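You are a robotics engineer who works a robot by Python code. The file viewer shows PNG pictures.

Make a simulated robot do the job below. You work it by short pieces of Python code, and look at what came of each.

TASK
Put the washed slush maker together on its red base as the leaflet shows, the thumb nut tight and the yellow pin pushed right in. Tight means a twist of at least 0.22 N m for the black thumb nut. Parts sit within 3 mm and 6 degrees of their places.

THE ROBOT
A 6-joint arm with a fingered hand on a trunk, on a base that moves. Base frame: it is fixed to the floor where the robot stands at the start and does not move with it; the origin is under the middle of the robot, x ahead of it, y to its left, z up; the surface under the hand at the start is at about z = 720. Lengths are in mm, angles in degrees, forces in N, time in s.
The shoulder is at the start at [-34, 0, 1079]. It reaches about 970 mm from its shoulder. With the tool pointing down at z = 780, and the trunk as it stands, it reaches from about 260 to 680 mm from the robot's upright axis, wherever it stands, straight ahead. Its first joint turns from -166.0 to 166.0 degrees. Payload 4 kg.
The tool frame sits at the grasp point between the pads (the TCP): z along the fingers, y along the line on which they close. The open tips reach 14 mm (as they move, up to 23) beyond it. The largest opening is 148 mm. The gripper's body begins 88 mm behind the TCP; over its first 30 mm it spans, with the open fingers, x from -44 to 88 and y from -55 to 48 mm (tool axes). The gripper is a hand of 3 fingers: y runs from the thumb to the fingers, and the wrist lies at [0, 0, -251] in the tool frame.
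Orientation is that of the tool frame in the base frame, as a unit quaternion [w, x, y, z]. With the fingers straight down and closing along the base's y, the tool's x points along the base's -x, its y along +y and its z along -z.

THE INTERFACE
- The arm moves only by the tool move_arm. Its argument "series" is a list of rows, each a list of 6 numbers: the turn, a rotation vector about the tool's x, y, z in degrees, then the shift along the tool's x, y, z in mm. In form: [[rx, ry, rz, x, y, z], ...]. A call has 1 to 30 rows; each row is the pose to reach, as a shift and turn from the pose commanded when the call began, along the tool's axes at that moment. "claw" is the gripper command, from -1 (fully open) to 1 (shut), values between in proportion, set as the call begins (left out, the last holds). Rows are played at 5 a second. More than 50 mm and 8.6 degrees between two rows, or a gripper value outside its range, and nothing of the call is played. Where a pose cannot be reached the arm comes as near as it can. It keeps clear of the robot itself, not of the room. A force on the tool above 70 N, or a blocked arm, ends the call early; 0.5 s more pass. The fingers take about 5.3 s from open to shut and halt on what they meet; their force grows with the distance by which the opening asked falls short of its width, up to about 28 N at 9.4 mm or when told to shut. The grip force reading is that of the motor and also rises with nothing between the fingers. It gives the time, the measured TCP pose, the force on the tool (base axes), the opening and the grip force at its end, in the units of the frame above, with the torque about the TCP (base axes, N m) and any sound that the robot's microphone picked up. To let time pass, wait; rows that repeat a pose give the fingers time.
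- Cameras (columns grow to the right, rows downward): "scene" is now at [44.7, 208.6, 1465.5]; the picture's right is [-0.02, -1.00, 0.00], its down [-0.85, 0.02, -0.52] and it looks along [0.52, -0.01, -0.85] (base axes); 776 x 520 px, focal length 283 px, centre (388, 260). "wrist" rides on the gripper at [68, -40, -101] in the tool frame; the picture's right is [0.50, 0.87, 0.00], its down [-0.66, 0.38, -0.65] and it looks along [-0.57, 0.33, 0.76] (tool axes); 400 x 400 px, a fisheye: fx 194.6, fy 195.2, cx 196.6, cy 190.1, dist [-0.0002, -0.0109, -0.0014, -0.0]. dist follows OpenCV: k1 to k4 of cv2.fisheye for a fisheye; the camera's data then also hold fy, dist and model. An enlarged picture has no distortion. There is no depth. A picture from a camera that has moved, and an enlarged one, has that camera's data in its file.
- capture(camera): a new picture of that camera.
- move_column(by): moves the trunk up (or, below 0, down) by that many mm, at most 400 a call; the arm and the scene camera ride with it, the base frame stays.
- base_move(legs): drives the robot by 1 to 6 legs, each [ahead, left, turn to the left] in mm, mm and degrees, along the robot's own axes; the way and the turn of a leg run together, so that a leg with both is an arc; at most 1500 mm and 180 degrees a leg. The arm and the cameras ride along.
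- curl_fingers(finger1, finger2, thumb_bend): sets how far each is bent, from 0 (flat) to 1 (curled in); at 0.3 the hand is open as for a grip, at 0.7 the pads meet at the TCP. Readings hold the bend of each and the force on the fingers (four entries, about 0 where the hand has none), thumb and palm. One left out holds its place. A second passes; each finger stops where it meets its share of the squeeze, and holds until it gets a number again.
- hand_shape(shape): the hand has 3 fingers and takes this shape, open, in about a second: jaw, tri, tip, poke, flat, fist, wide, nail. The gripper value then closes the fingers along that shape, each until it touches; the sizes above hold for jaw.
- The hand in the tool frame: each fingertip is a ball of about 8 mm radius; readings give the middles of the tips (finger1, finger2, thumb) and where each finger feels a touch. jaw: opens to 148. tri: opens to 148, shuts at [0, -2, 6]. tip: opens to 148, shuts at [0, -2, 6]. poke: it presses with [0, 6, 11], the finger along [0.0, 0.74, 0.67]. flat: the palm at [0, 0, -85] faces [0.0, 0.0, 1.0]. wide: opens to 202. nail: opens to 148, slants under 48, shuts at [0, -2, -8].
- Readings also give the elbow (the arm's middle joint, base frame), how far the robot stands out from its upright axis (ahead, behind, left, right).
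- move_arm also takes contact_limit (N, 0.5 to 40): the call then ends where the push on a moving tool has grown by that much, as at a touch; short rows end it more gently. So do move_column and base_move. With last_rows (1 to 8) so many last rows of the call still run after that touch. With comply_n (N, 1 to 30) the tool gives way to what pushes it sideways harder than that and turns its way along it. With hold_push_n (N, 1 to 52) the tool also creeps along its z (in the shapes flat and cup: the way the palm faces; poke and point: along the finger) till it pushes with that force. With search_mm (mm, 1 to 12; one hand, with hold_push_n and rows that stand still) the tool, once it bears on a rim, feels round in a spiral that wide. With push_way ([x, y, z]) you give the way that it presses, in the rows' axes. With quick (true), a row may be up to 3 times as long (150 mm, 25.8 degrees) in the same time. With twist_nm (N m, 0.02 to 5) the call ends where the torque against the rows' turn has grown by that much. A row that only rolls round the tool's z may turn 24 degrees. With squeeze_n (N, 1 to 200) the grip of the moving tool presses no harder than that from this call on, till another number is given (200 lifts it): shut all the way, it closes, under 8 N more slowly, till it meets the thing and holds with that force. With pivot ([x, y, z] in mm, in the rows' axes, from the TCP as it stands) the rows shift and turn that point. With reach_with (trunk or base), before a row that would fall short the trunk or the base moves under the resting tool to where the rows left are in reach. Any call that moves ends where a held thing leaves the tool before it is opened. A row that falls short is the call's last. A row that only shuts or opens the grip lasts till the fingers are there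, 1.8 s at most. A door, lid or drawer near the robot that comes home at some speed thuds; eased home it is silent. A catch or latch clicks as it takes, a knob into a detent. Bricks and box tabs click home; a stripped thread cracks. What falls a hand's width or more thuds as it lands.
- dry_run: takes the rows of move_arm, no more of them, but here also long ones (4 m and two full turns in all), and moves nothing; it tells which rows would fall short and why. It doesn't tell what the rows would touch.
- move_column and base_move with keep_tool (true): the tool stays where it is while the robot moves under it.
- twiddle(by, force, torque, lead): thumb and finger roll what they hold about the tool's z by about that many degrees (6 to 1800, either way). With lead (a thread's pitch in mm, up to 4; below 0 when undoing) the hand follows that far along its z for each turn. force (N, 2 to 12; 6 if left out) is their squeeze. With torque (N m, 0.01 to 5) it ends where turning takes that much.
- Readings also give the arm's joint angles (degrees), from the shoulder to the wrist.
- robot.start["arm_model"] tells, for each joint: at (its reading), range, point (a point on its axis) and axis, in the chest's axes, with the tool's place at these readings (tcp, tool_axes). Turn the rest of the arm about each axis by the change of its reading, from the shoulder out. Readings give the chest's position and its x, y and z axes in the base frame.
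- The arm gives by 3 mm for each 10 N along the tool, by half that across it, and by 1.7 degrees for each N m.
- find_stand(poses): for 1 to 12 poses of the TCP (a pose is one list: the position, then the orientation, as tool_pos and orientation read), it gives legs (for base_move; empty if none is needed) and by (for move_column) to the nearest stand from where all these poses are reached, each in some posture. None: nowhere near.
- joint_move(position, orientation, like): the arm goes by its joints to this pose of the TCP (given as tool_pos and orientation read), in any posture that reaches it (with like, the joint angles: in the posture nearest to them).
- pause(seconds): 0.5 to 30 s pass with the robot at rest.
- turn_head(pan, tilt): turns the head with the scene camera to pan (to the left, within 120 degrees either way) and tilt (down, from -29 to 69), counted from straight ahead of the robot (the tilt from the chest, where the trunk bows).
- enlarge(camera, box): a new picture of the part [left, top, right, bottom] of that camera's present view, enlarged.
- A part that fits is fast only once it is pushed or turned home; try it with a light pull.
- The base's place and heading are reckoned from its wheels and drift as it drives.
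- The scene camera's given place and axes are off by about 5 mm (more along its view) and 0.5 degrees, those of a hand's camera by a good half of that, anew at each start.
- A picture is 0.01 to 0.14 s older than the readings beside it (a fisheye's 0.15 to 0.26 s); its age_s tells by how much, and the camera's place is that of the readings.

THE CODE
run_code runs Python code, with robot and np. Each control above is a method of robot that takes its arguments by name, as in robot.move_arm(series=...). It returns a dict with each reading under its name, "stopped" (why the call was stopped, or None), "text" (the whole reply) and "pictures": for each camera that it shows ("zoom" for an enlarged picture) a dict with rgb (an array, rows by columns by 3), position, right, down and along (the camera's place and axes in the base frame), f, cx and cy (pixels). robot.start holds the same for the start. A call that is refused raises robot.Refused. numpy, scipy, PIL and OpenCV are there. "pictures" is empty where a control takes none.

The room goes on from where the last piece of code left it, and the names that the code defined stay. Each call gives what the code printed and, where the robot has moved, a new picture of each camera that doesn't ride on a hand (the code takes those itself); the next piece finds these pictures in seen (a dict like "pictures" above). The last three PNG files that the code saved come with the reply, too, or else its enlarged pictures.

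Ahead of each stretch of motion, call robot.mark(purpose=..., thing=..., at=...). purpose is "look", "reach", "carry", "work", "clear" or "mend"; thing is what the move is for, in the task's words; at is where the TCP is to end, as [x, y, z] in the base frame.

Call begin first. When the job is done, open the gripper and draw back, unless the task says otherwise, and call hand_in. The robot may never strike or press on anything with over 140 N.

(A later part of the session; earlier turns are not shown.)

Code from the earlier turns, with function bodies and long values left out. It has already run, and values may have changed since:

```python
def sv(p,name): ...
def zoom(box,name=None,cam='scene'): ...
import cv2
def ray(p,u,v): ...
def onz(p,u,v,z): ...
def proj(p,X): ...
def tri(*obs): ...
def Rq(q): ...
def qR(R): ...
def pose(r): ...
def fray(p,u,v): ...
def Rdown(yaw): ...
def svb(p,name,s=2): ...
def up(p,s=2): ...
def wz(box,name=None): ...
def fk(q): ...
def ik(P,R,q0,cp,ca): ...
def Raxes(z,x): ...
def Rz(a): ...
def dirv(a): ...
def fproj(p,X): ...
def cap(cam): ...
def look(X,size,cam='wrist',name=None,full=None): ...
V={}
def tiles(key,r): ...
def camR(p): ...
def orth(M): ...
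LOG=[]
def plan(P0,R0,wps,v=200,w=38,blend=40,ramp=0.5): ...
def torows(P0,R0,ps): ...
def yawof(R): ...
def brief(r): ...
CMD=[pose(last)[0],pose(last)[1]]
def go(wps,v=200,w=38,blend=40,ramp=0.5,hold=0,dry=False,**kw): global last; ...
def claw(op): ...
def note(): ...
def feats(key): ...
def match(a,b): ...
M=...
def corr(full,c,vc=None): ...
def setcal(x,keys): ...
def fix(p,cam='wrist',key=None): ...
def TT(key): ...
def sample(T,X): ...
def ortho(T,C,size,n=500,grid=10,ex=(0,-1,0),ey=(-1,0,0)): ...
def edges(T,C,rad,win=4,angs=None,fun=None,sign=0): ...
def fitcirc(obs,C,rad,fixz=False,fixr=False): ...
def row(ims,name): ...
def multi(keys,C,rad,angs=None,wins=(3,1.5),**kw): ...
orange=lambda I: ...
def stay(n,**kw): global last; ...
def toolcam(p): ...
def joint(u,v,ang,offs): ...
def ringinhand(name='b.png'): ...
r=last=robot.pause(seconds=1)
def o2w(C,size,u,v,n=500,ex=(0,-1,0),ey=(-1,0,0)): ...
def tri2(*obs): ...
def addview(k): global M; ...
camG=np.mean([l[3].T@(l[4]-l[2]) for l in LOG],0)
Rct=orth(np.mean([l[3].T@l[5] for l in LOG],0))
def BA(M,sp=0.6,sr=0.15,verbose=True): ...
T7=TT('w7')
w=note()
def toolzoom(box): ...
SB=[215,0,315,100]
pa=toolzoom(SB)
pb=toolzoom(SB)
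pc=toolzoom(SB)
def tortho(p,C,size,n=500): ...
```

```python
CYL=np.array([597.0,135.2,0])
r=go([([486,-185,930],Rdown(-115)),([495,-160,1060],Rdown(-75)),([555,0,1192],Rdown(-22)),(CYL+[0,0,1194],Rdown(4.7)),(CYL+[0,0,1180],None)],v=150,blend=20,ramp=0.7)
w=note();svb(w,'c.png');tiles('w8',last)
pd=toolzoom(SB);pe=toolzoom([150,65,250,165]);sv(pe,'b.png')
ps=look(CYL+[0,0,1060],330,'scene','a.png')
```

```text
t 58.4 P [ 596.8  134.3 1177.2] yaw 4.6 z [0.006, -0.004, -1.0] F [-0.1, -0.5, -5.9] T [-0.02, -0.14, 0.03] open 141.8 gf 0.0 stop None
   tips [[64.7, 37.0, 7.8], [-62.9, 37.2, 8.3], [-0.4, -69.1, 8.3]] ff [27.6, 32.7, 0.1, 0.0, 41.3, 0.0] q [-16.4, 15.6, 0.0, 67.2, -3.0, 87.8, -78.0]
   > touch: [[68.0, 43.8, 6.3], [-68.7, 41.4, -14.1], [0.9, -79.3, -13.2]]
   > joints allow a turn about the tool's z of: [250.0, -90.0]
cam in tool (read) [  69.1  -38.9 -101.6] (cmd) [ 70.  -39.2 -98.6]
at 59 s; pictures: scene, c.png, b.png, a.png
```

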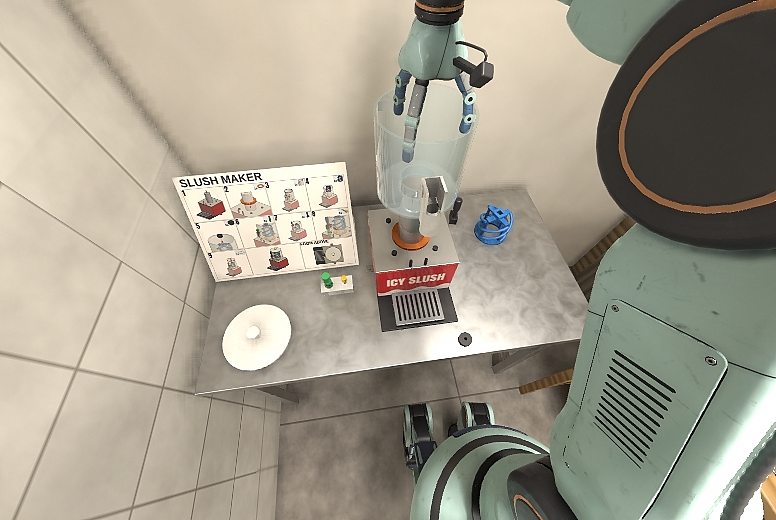

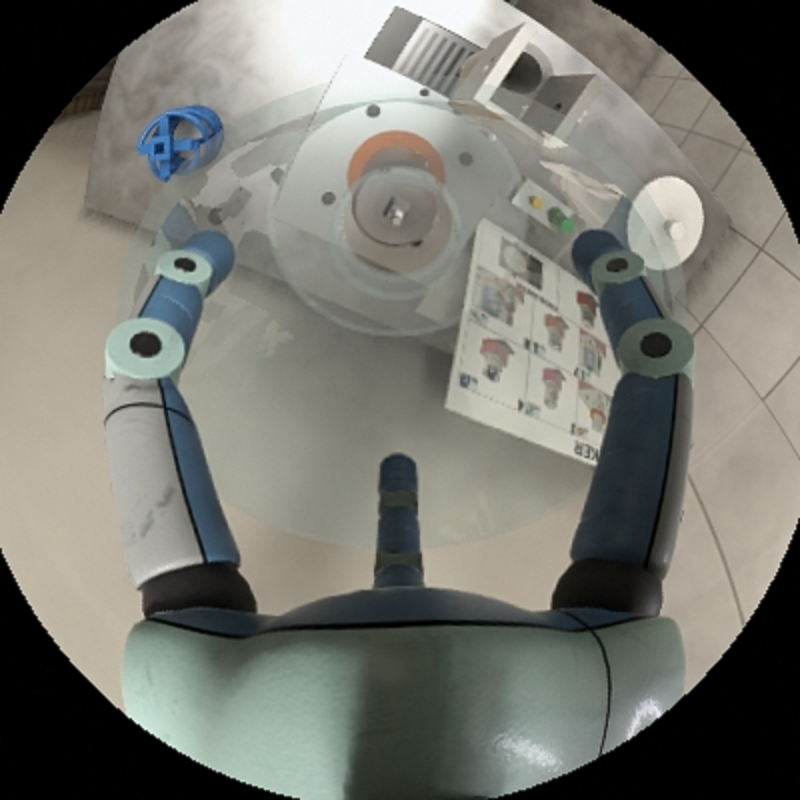

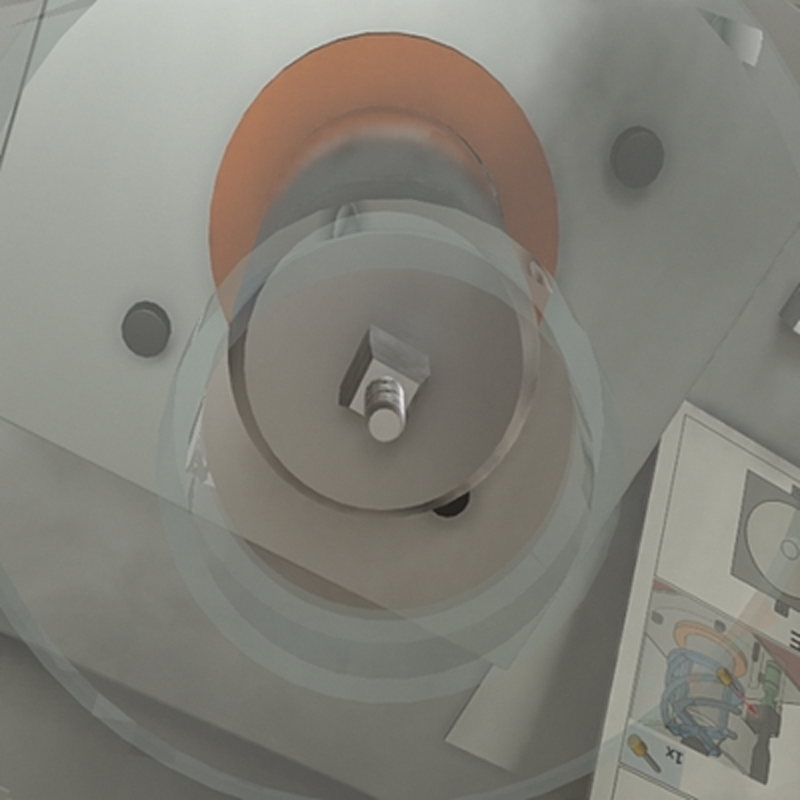

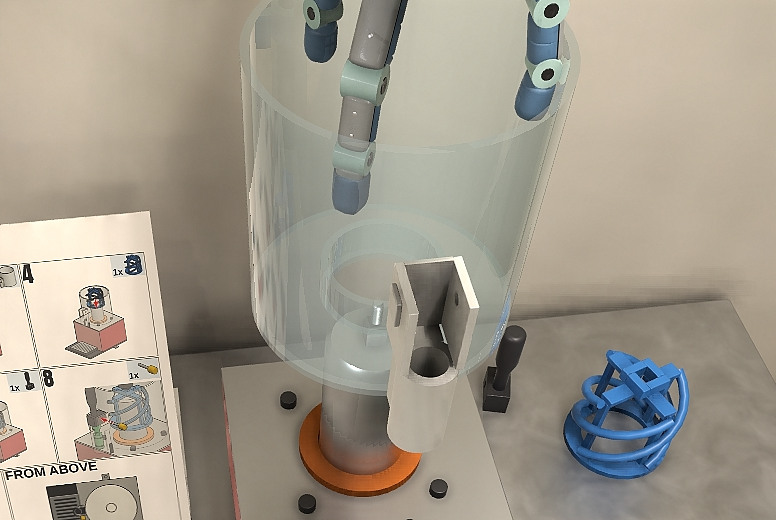

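```python
P,R=pose(last)
Tw=[fix(look(CYL+[0,0,1020],130)),fix(look([495,124,1120],90)),fix(look([505,124,896],120)),fix(look(CYL+[0,0,1036],230))]
Ts=[fix(look(CYL+[0,0,1020],130,'scene'),'scene'),fix(look([495,124,1090],130,'scene'),'scene'),fix(ps,'scene')]
def circ(im,C,size,X,rad,col=(255,0,0),n=500):
    u=n/2-(X[1]-C[1])*n/size;v=n/2-(X[0]-C[0])*n/size
    for a in range(0,360,6): cv2.circle(im,(int(round(u+rad*n/size*np.cos(np.radians(a))-.5)),int(round(v+rad*n/size*np.sin(np.radians(a))-.5))),1,col,-1)
    return im
def enh(im): 
    l=cv2.cvtColor(im,cv2.COLOR_RGB2LAB);l[...,0]=cv2.createCLAHE(3,(4,4)).apply(l[...,0]);return cv2.cvtColor(l,cv2.COLOR_LAB2RGB)
zb=P[2]-141.5
row([circ(circ(enh(ortho(T,CYL+[0,0,zb],190,700,grid=0)),CYL,190,CYL,85,n=700),CYL,190,CYL,35.5,n=700) for T in (Tw,Ts)],'a.png')
row([circ(ortho(T,CYL+[0,0,995.6],80),CYL,80,CYL,30) for T in (Tw,Ts)]+[tortho(pd,[103,0,34],70)],'b.png')
SP=CYL+103*dirv(186.4)
row([ortho(T,SP+[0,0,zb+107],70,ex=dirv(276.4),ey=dirv(186.4)) for T in (Tw,Ts)]+[ortho(Ts,SP+[0,0,zb],70,ex=dirv(276.4),ey=dirv(186.4))],'c.png')
```

```text
at 59 s; pictures: a.png, b.png, c.png
```

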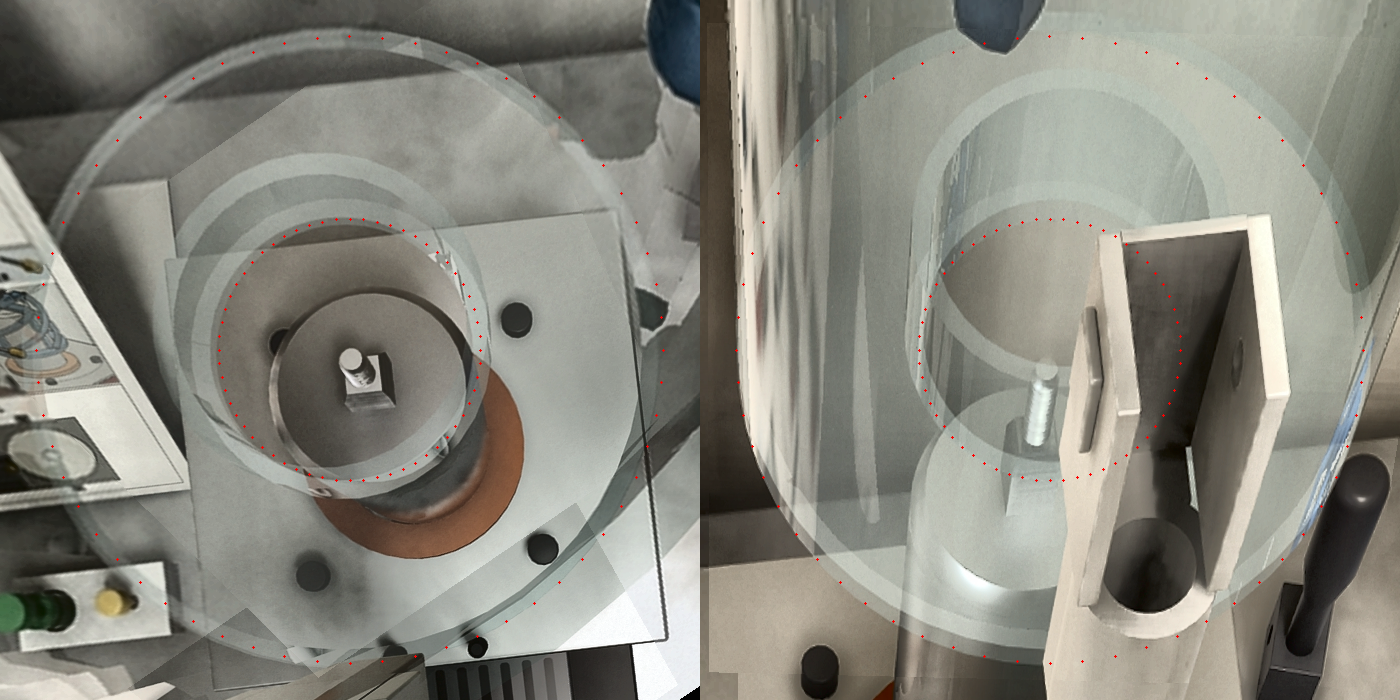

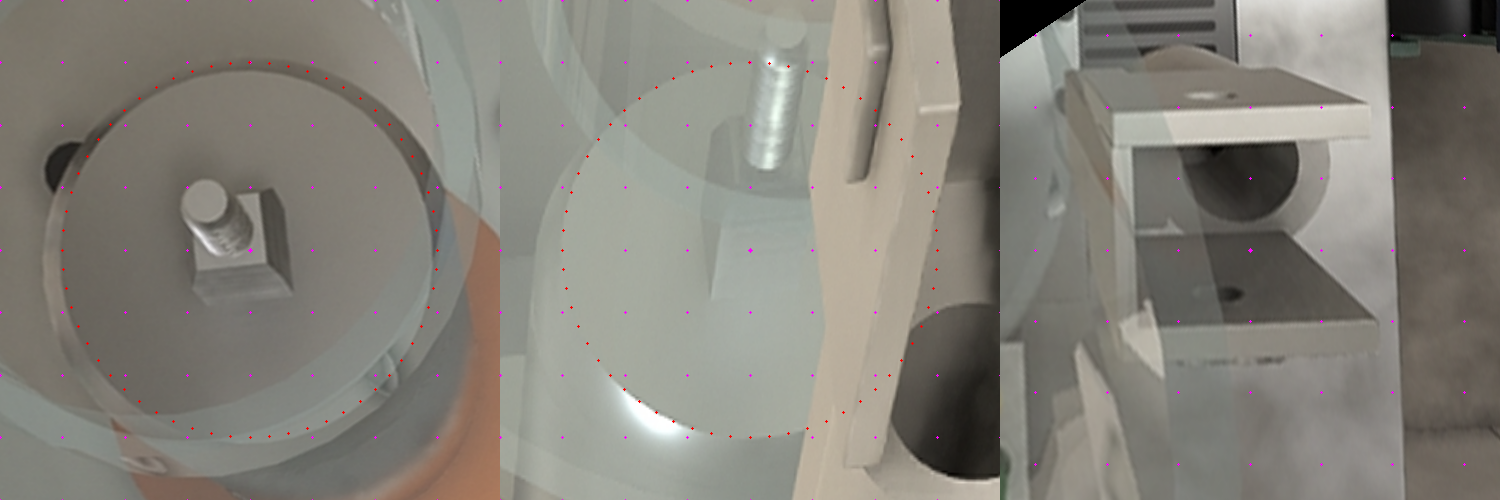

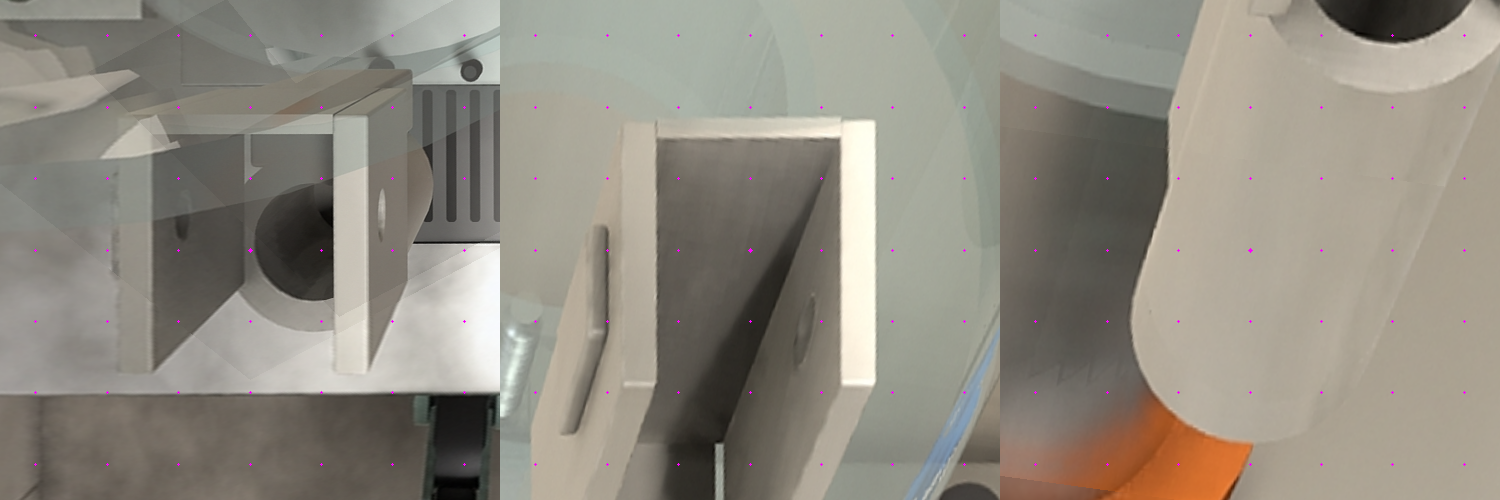

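```python
T1=CMD[0]+[-0.8,-0.7,0]
r=go([([T1[0],T1[1],1147],None)],v=70)
r=go([([T1[0],T1[1],1017],None)],v=25,ramp=0.2,contact_limit=6)
w=note();svb(w,'c.png');ps=look([520,125,900],150,'scene','a.png');look([505,124,896],110,name='b.png');
```

```text
t 59.9 P [ 596.   133.6 1144.6] yaw 4.5 z [0.006, -0.004, -1.0] F [0.1, 0.3, -6.1] T [-0.01, -0.11, 0.03] open 141.0 gf 0.0 stop None
   tips [[64.7, 37.0, 7.8], [-61.2, 35.9, 7.9], [0.4, -70.8, 9.6]] ff [27.4, 30.7, 0.0, 0.0, 39.5, 0.1] q [-16.2, 15.3, 0.0, 73.0, -3.0, 82.2, -77.9]
   > touch: [[69.7, 40.7, -14.5], [-69.9, 40.7, -14.2], [1.2, -79.1, -13.8]]
   > joints allow a turn about the tool's z of: [250.0, -90.0]
t 66.2 P [ 597.   133.9 1019.5] yaw 4.5 z [0.006, 0.004, -1.0] F [2.7, 1.5, 0.1] T [0.13, 0.07, 0.08] open 140.6 gf 0.1 stop stopped in row 27: the force on the tool changed by as much as was asked; the commanded pose now lies on the row's line, as far along as the tool got
   tips [[64.2, 36.0, 8.1], [-63.1, 36.1, 8.3], [-0.3, -68.8, 7.9]] ff [32.5, 33.8, 0.0, 0.1, 45.4, 0.0] q [-15.3, 19.1, 0.0, 88.2, -2.7, 63.2, -78.1]
   > touch: [[69.8, 40.7, -13.8], [-68.4, 41.0, -14.5], [1.2, -80.3, -13.0]]
   > joints allow a turn about the tool's z of: [250.0, -90.0]
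   > stopped in row 27: the force on the tool changed by as much as was asked; the commanded pose now lies on the row's line, as far along as the tool got
cam in tool (read) [  69.   -40.1 -100.9] (cmd) [  69.   -40.1 -100.9]
at 66 s; pictures: scene, c.png, a.png, b.png
```

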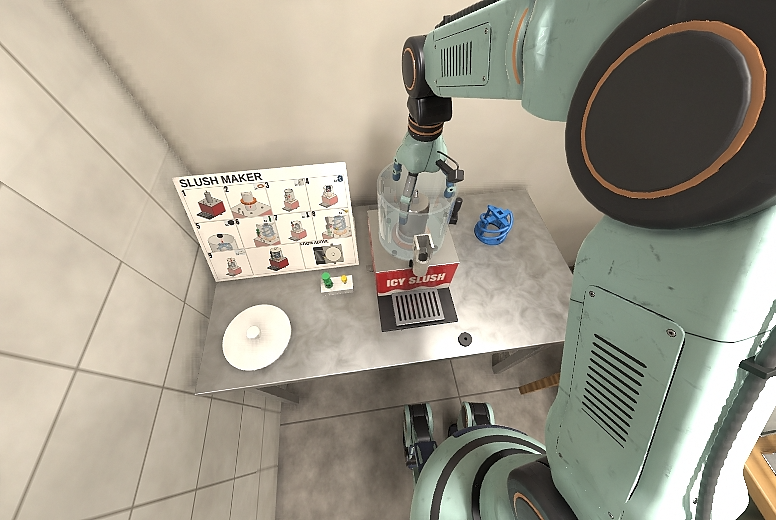

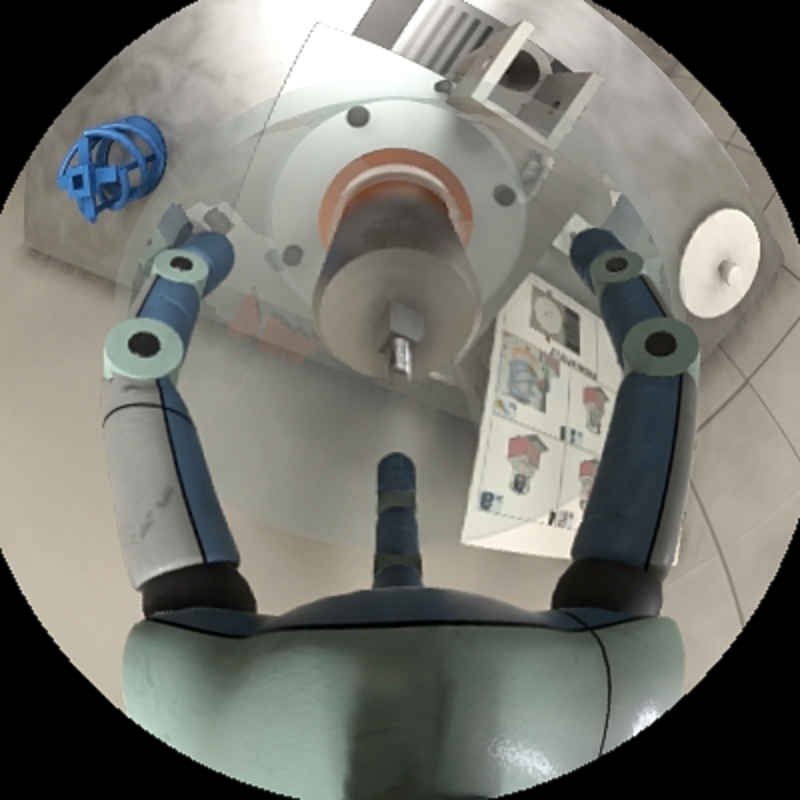

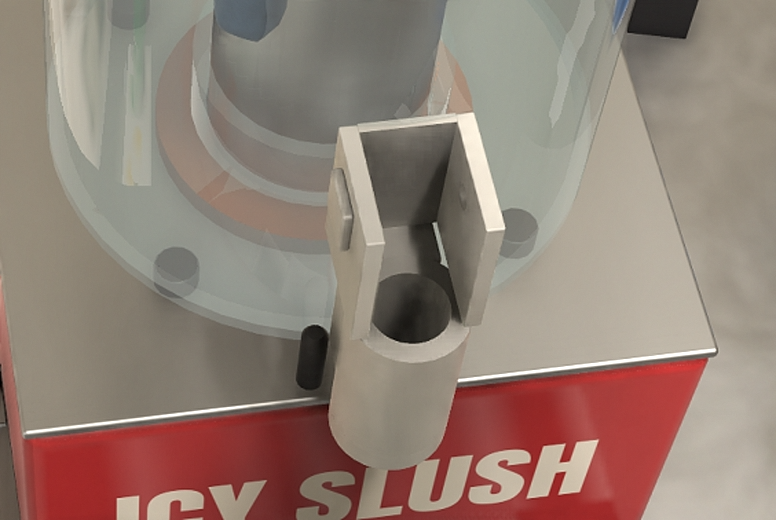

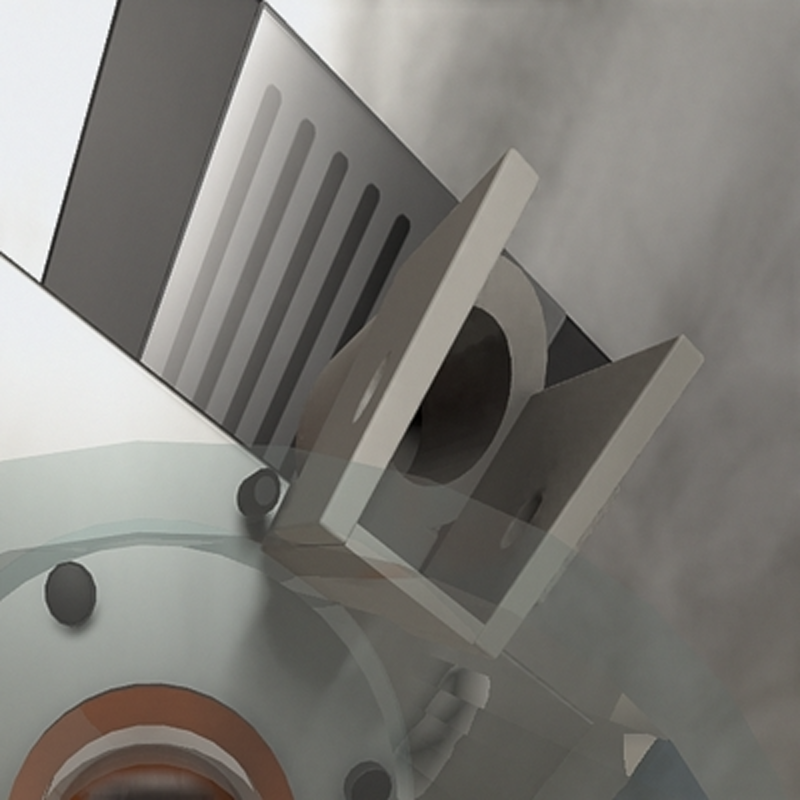

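```python
V['w9']=dict(full=w,T=[look([712,-142,790],130,full=w)],cam='wrist')
V['s9']=dict(full=cap('scene'),T=[look([712,-142,780],130,'scene')],cam='scene')
for k in ['w7','w8']: addview(k)
x,keys=BA(M,1.0,0.15);setcal(x,keys)
AU=np.array([712,-142,0.])
row([ortho(TT(k),AU+[0,0,812],110) for k in ['s9','w1','w7']],'a.png')
row([ortho(TT(k),AU+[0,0,812],110) for k in ['w5','w6','w9']],'b.png')
row([V['w7']['T'][-1]['rgb'][:,:],V['w9']['T'][0]['rgb']] if V['w7']['T'][-1]['rgb'].shape[0]==800 else [V['w9']['T'][0]['rgb']],'c.png')
```

```text
w1 w7 44; s1 w7 12; w2 w7 4; w3 w7 14; w4 w7 0; w5 w7 17; w6 w7 28; w1 w8 114; s1 w8 220; w2 w8 191; w3 w8 42; w4 w8 19; w5 w8 84; w6 w8 71; w7 w8 8; med 0.0002793038533506927 inl 0.7173524150268337
wrist [-2.13, 1.15, 0.06, 0.08, 0.1, 0.24] scene [1.06, -0.88, -1.84, 0.17, 0.26, 0.16]
s1 [-0.01, -0.04, 0.08, -0.01, -0.02, -0.02]
w1 [1.1, -0.55, -0.22, 0.01, 0.1, -0.09]
w2 [0.22, 0.58, -0.28, -0.3, 0.07, 0.2]
w3 [-0.17, -1.01, -0.61, 0.04, -0.19, 0.0]
w4 [-0.21, 0.66, 1.04, 0.05, -0.1, 0.1]
w5 [-0.35, 1.08, 1.02, 0.03, 0.09, -0.03]
w6 [0.1, 0.31, -3.43, 0.08, -0.1, -0.08]
w7 [-1.14, -0.15, 1.1, 0.11, 0.02, -0.12]
w8 [0.46, -0.88, 1.3, 0.04, -0.06, -0.01]
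at 66 s; pictures: a.png, b.png, c.png
```

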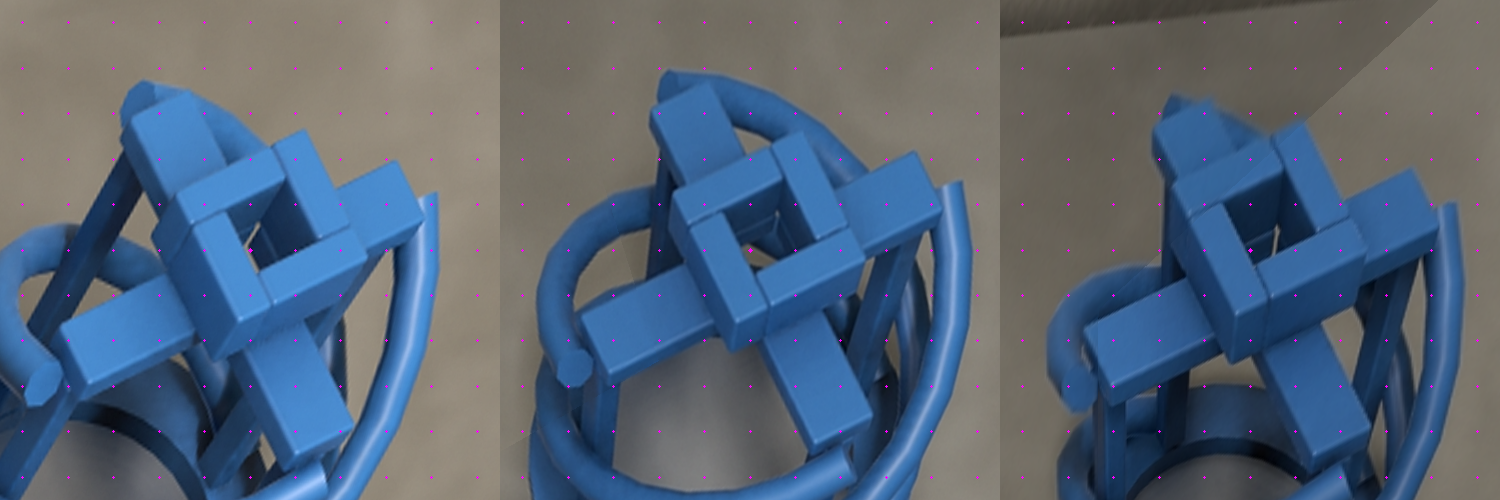

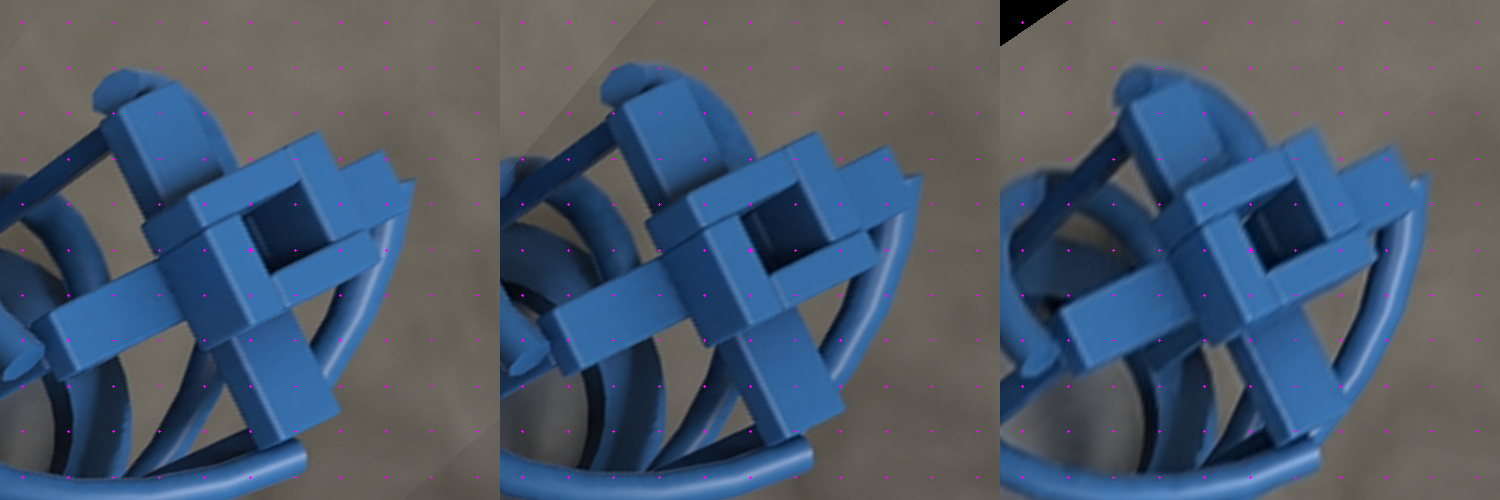

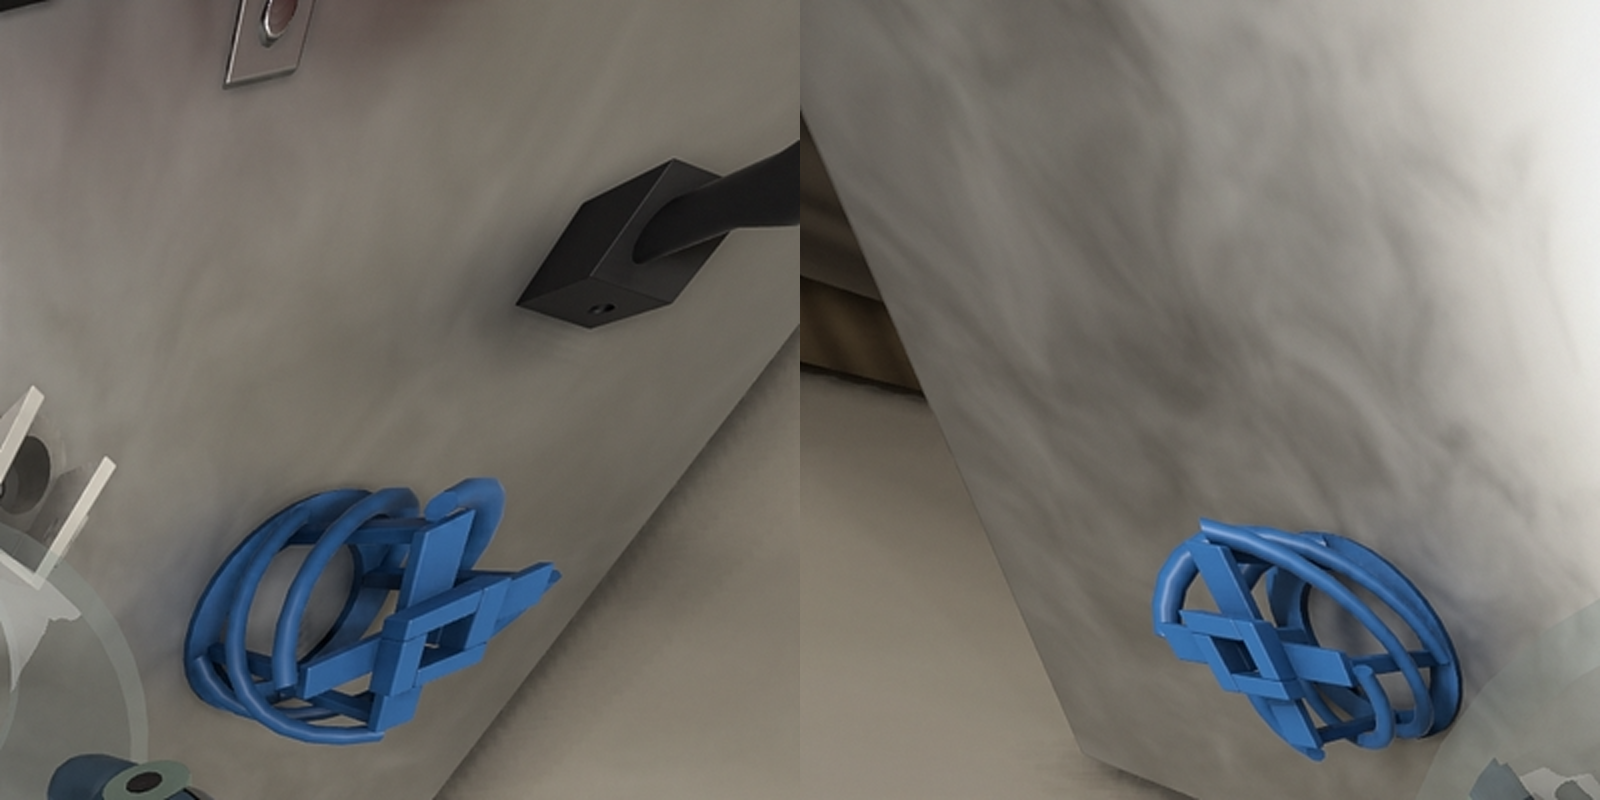

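```python
C=AU+[0,0,812]
def t3(d,C,size): return tri2(*[(TT(k),o2w(C,size,*uv)) for k,uv in d.items()])
H={}
for n,d in {'hubA':{'s9':(305,129),'w1':(303,131),'w7':(306,120),'w5':(318,132),'w6':(317,132)},
 'hubB':{'s9':(365,255),'w1':(365,257),'w7':(366,249),'w5':(380,259),'w6':(379,260)},
 'hubC':{'s9':(238,320),'w1':(237,322),'w7':(236,313),'w5':(253,323),'w6':(252,324)},
 'hubD':{'s9':(175,194),'w1':(173,194),'w7':(173,185),'w5':(189,196),'w6':(188,197)},
 'hubCbot':{'s9':(217,360),'w1':(231,351),'w7':(232,362),'w5':(206,348),'w6':(209,347)},
 'armL1':{'s9':(61,326),'w1':(81,320),'w7':(85,328),'w5':(51,314),'w6':(54,313)},
 'armF1':{'s9':(351,428),'w1':(372,415),'w7':(369,424),'w5':(340,412),'w6':(345,409)},
 'armR':{'s9':(396,160),'w1':(415,151),'w7':(412,169),'w5':(384,151),'w6':(388,147)}}.items():
    H[n],e=t3(d,C,110);print(n,H[n],e)
hub=np.mean([H['hub'+c] for c in 'ABCD'],0);print(hub,[np.degrees(np.arctan2(*(H['hub'+a]-H['hub'+b])[[1,0]])).round(1) for a,b in ['AB','DC','DA','CB']])
row([ortho(TT(k),[hub[0],hub[1],727],130) for k in ['s9','w1','w7']],'a.png')
```

```text
hubA [ 735.7 -153.1  815.6] [0.8 0.1 0.6 0.2 0.2]
hubB [ 707.9 -166.3  815.8] [1.  0.3 0.3 0.1 0.3]
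hubC [ 693.7 -138.3  816.1] [1.  0.3 0.2 0.2 0.4]
hubD [ 721.4 -124.6  815.9] [1.  0.2 0.4 0.2 0.3]
hubCbot [ 693.7 -138.6  805.4] [0.5 0.1 0.2 0.2 0.1]
armL1 [ 702.1 -105.   804. ] [0.7 0.5 0.7 0.2 0.2]
armF1 [ 680.1 -169.9  804.2] [1.2 0.4 0.6 0.2 0.3]
armR [ 739.  -179.7  804.2] [0.9 0.4 0.2 0.3 0.2]
[ 714.7 -145.6  815.8] [np.float64(25.3), np.float64(26.4), np.float64(116.6), np.float64(116.9)]
at 66 s; pictures: a.png
```

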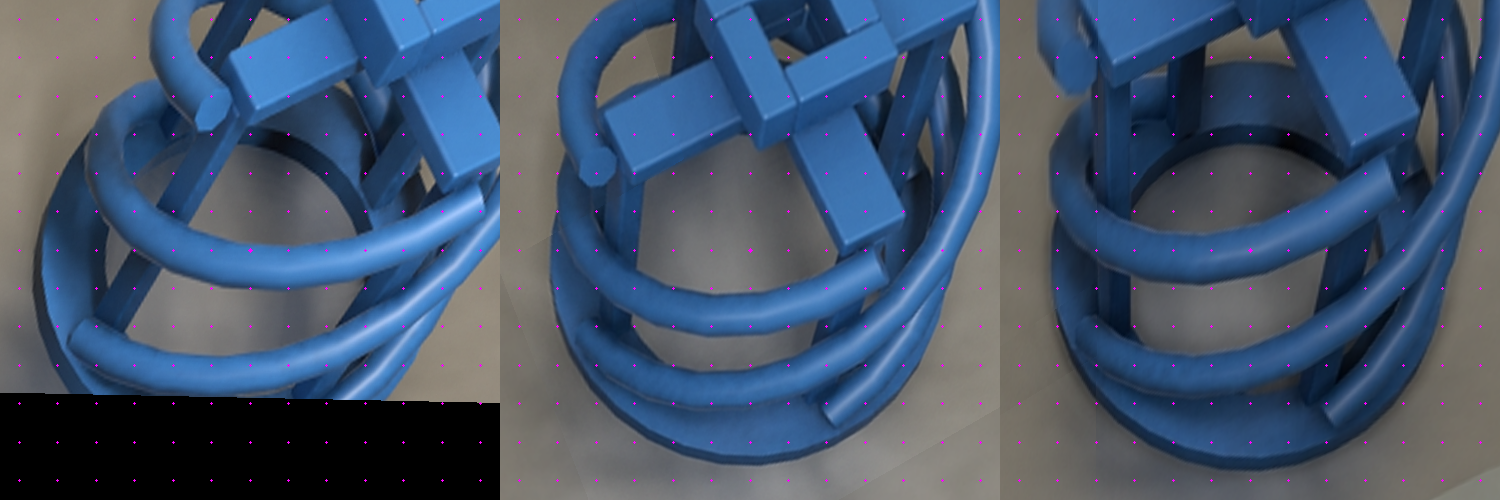

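```python
robot.mark(purpose='clear',thing='clear bowl',at=[597,134,1090])
r=stay(1,claw=claw(100))
robot.mark(purpose='reach',thing='blue auger',at=[714.7,-145.6,819])
r=go([([597,134,1092],None),([655,-5,1090],Rdown(16)),([714.7,-145.6,930],Rdown(26.3)),([714.7,-145.6,842],None)],claw=claw(62),blend=22)
w=note();svb(w,'c.png');P,R=pose(r)
pw=look(hub,120,name='b.png');ps=look(hub,150,'scene')
row([tortho(toolcam(pw),[0,0,P[2]-815.8],80),ortho([fix(pw)],hub,80),ortho([fix(ps,'scene')],hub,80)],'a.png')
```

```text
t 67.5 P [ 597.   134.3 1019. ] yaw 4.6 z [0.0, 0.0, -1.0] F [-0.2, 0.2, -0.8] T [0.0, 0.01, 0.01] open 97.3 gf 0.0 stop None
   tips [[48.3, 28.0, 5.5], [-48.1, 27.6, 5.8], [0.5, -57.7, 6.0]] ff [0.1, 0.0, 0.0, 0.1, 0.1, 0.0] q [-15.3, 19.3, 0.0, 87.8, -2.8, 63.7, -78.1]
   > mean force: [0.77, 0.12, 0.29]
   > joints allow a turn about the tool's z of: [250.0, -90.0]
t 71.1 P [ 711.7 -146.5  841.8] yaw 26.5 z [-0.006, -0.01, -1.0] F [0.2, 0.2, 0.2] T [-0.01, 0.0, 0.02] open 62.3 gf 0.1 stop None
   tips [[33.5, 19.6, 6.6], [-33.4, 19.5, 5.5], [0.6, -37.8, 5.9]] ff [0.0, 0.0, 0.0, 0.0, 0.1, 0.0] q [13.1, 49.5, 0.0, 62.5, 2.0, 58.8, -130.2]
   > joints allow a turn about the tool's z of: [300.0, -40.0]
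cam in tool (read) [  68.6  -39.7 -101.8] (cmd) [  70.6  -38.7 -102.5]
at 71 s; pictures: scene, c.png, b.png, a.png
```

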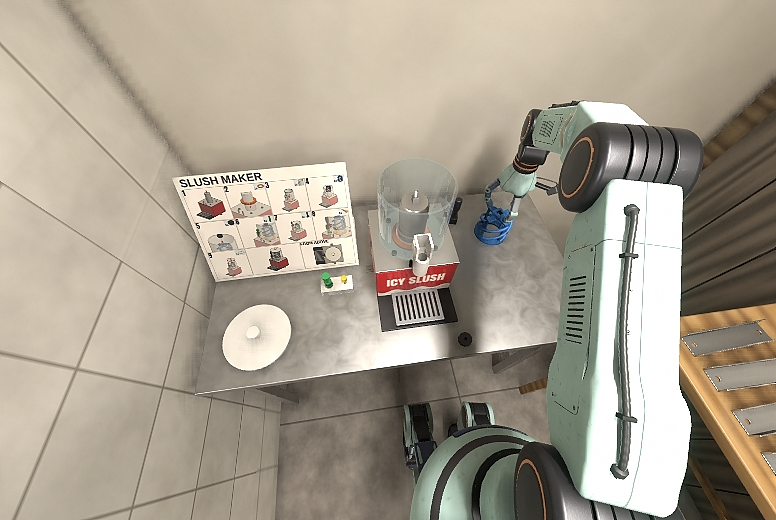

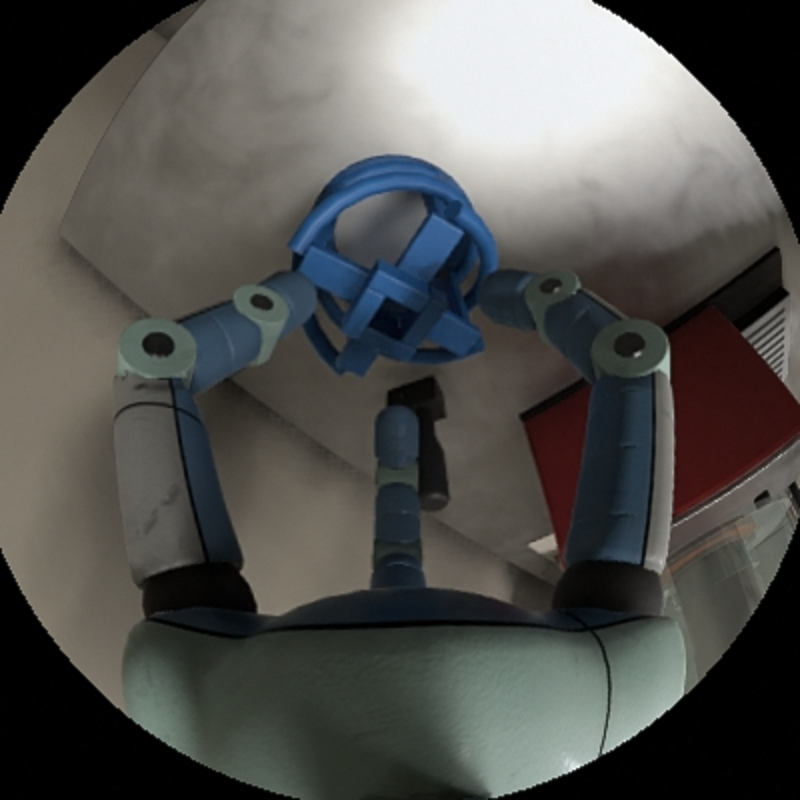

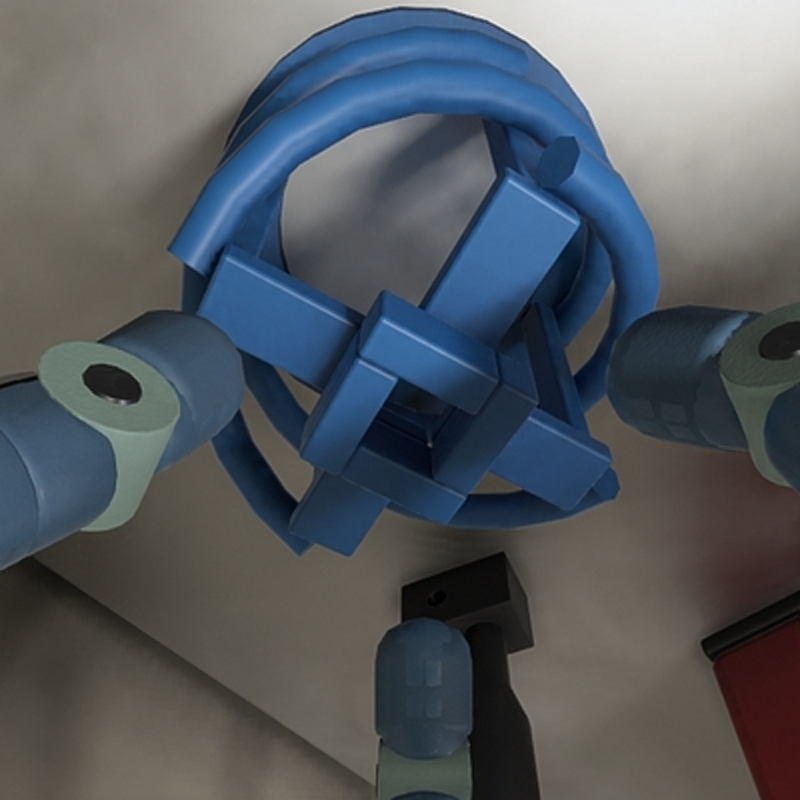

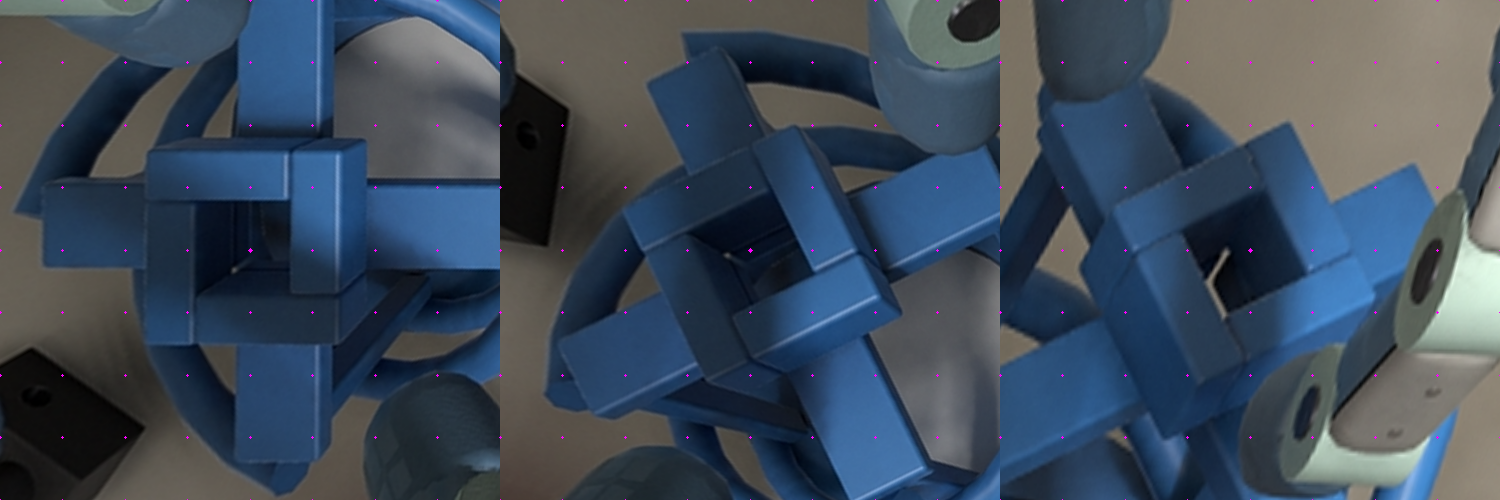

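```python
def sync():
    l=LOG[-1];R=orth(l[3]+l[5]@Rct.T);P=(l[2]+l[4]-R@camG)/2;CMD[:]=[P,R];print('sync',P,np.round(R[:,2],3).tolist(),round(yawof(R),1));return P,R
P,R=sync();H0=P+R@[-1.3,-0.3,26];print(H0)
r=go([([H0[0],H0[1],820],Rdown(26.3))],v=50,ramp=0.3)
r=stay(2,claw=1,squeeze_n=12)
w=note();P,R=pose(r);pw=look(P,100,name='b.png');ps=look(P,150,'scene','c.png')
row([tortho(toolcam(pw),[0,0,P[2]-815.8],80)],'a.png')
```

```text
sync [ 712.1 -146.1  841.9] [-0.006, -0.008, -1.0] 26.5
[ 713.3 -146.1  815.9]
t 72.1 P [ 715.5 -146.9  821.3] yaw 26.5 z [-0.006, 0.001, -1.0] F [-0.4, -0.1, 0.1] T [0.01, -0.02, -0.01] open 62.3 gf 0.0 stop None
   tips [[33.5, 19.6, 6.6], [-33.4, 19.5, 5.5], [0.6, -37.8, 5.9]] ff [0.0, 0.0, 0.0, 0.0, 0.0, 0.0] q [13.2, 52.0, 0.0, 61.3, 2.6, 57.7, -130.6]
   > joints allow a turn about the tool's z of: [300.0, -40.0]
t 74.5 P [ 715.4 -147.   821.4] yaw 26.5 z [-0.006, 0.001, -1.0] F [0.9, 0.9, 0.1] T [-0.03, 0.01, -0.01] open 30.8 gf 11.7 stop None
   tips [[20.8, 11.3, 5.1], [-22.2, 12.0, 5.2], [-0.1, -18.9, 4.9]] ff [8.9, 9.3, 0.0, 0.1, 7.9, 0.0] q [13.2, 51.9, 0.0, 61.4, 2.6, 57.7, -130.6]
   > mean force: [-0.09, -0.03, 0.19]
   > touch: [[14.9, 10.6, 4.7], [-17.4, 11.9, 4.7], [0.2, -13.2, 5.0]]
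   > joints allow a turn about the tool's z of: [300.0, -40.0]
cam in tool (read) [  69.1  -37.9 -103.2] (cmd) [  66.9  -40.3 -104.8]
at 75 s; pictures: scene, b.png, c.png, a.png
```

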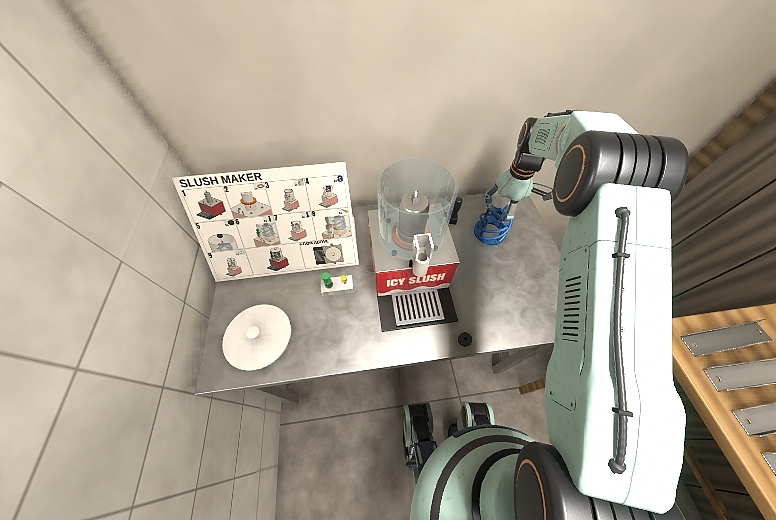

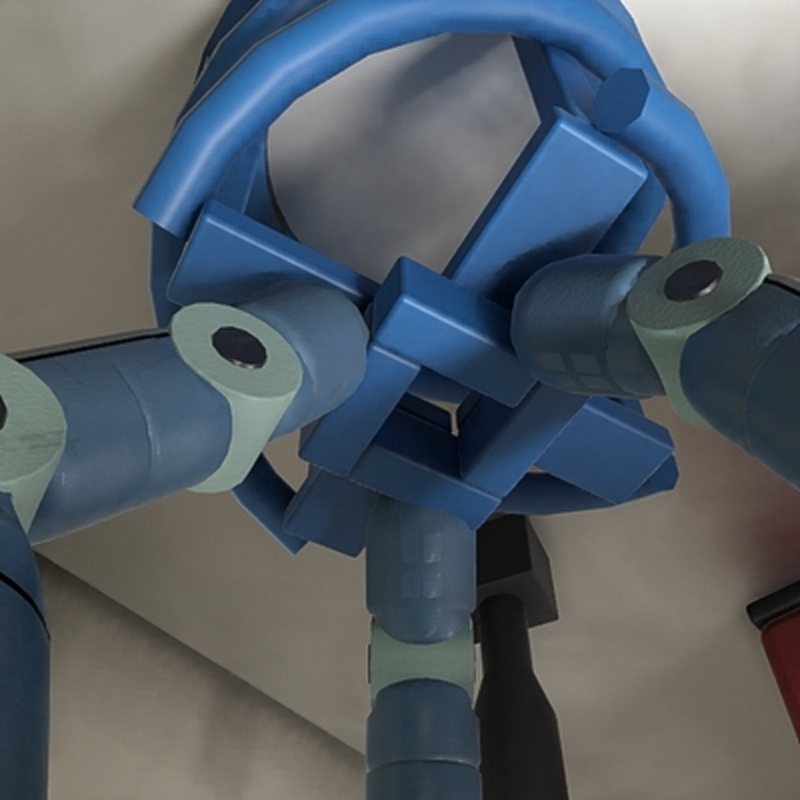

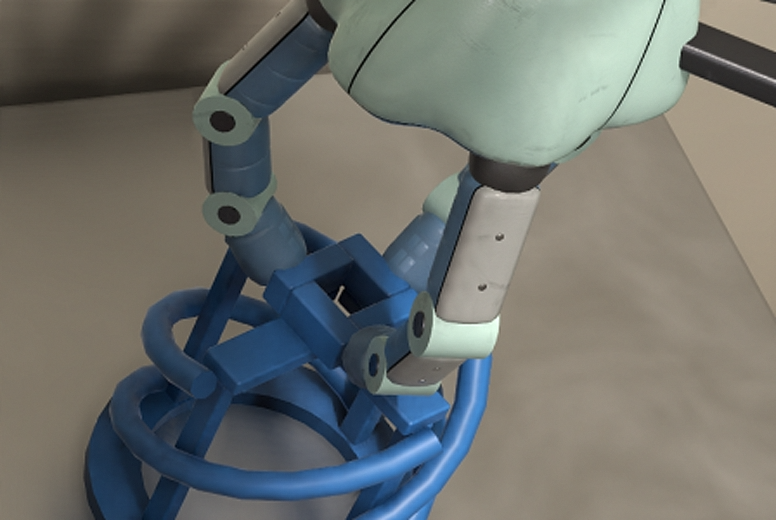

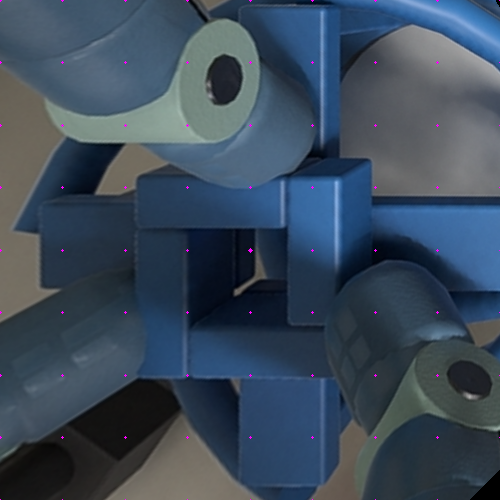

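```python
HB=[150,130,250,230]
pa=toolzoom(HB)
robot.mark(purpose='carry',thing='blue auger',at=[597,135,1016])
r=go([(CMD[0]+[-3,0,40],None)],v=60,ramp=0.6)
pb=toolzoom(HB)
row([tortho(p,[0,0,2],60) for p in (pa,pb)],'a.png')
```

```text
t 76.2 P [ 711.7 -146.3  861.3] yaw 26.5 z [-0.004, 0.001, -1.0] F [-0.1, 0.6, -1.0] T [-0.01, 0.02, 0.03] open 30.7 gf 12.8 stop None
   tips [[19.7, 12.3, 5.0], [-23.3, 12.3, 5.9], [-0.1, -18.9, 4.9]] ff [10.1, 10.5, 0.0, 0.0, 6.9, 0.0] q [13.3, 48.0, 0.0, 62.3, 2.6, 60.6, -130.7]
   > touch: [[15.3, 11.9, 4.9], [-17.3, 12.5, 5.2], [-0.2, -12.3, 4.3]]
   > joints allow a turn about the tool's z of: [300.0, -40.0]
at 76 s; pictures: scene, a.png
```

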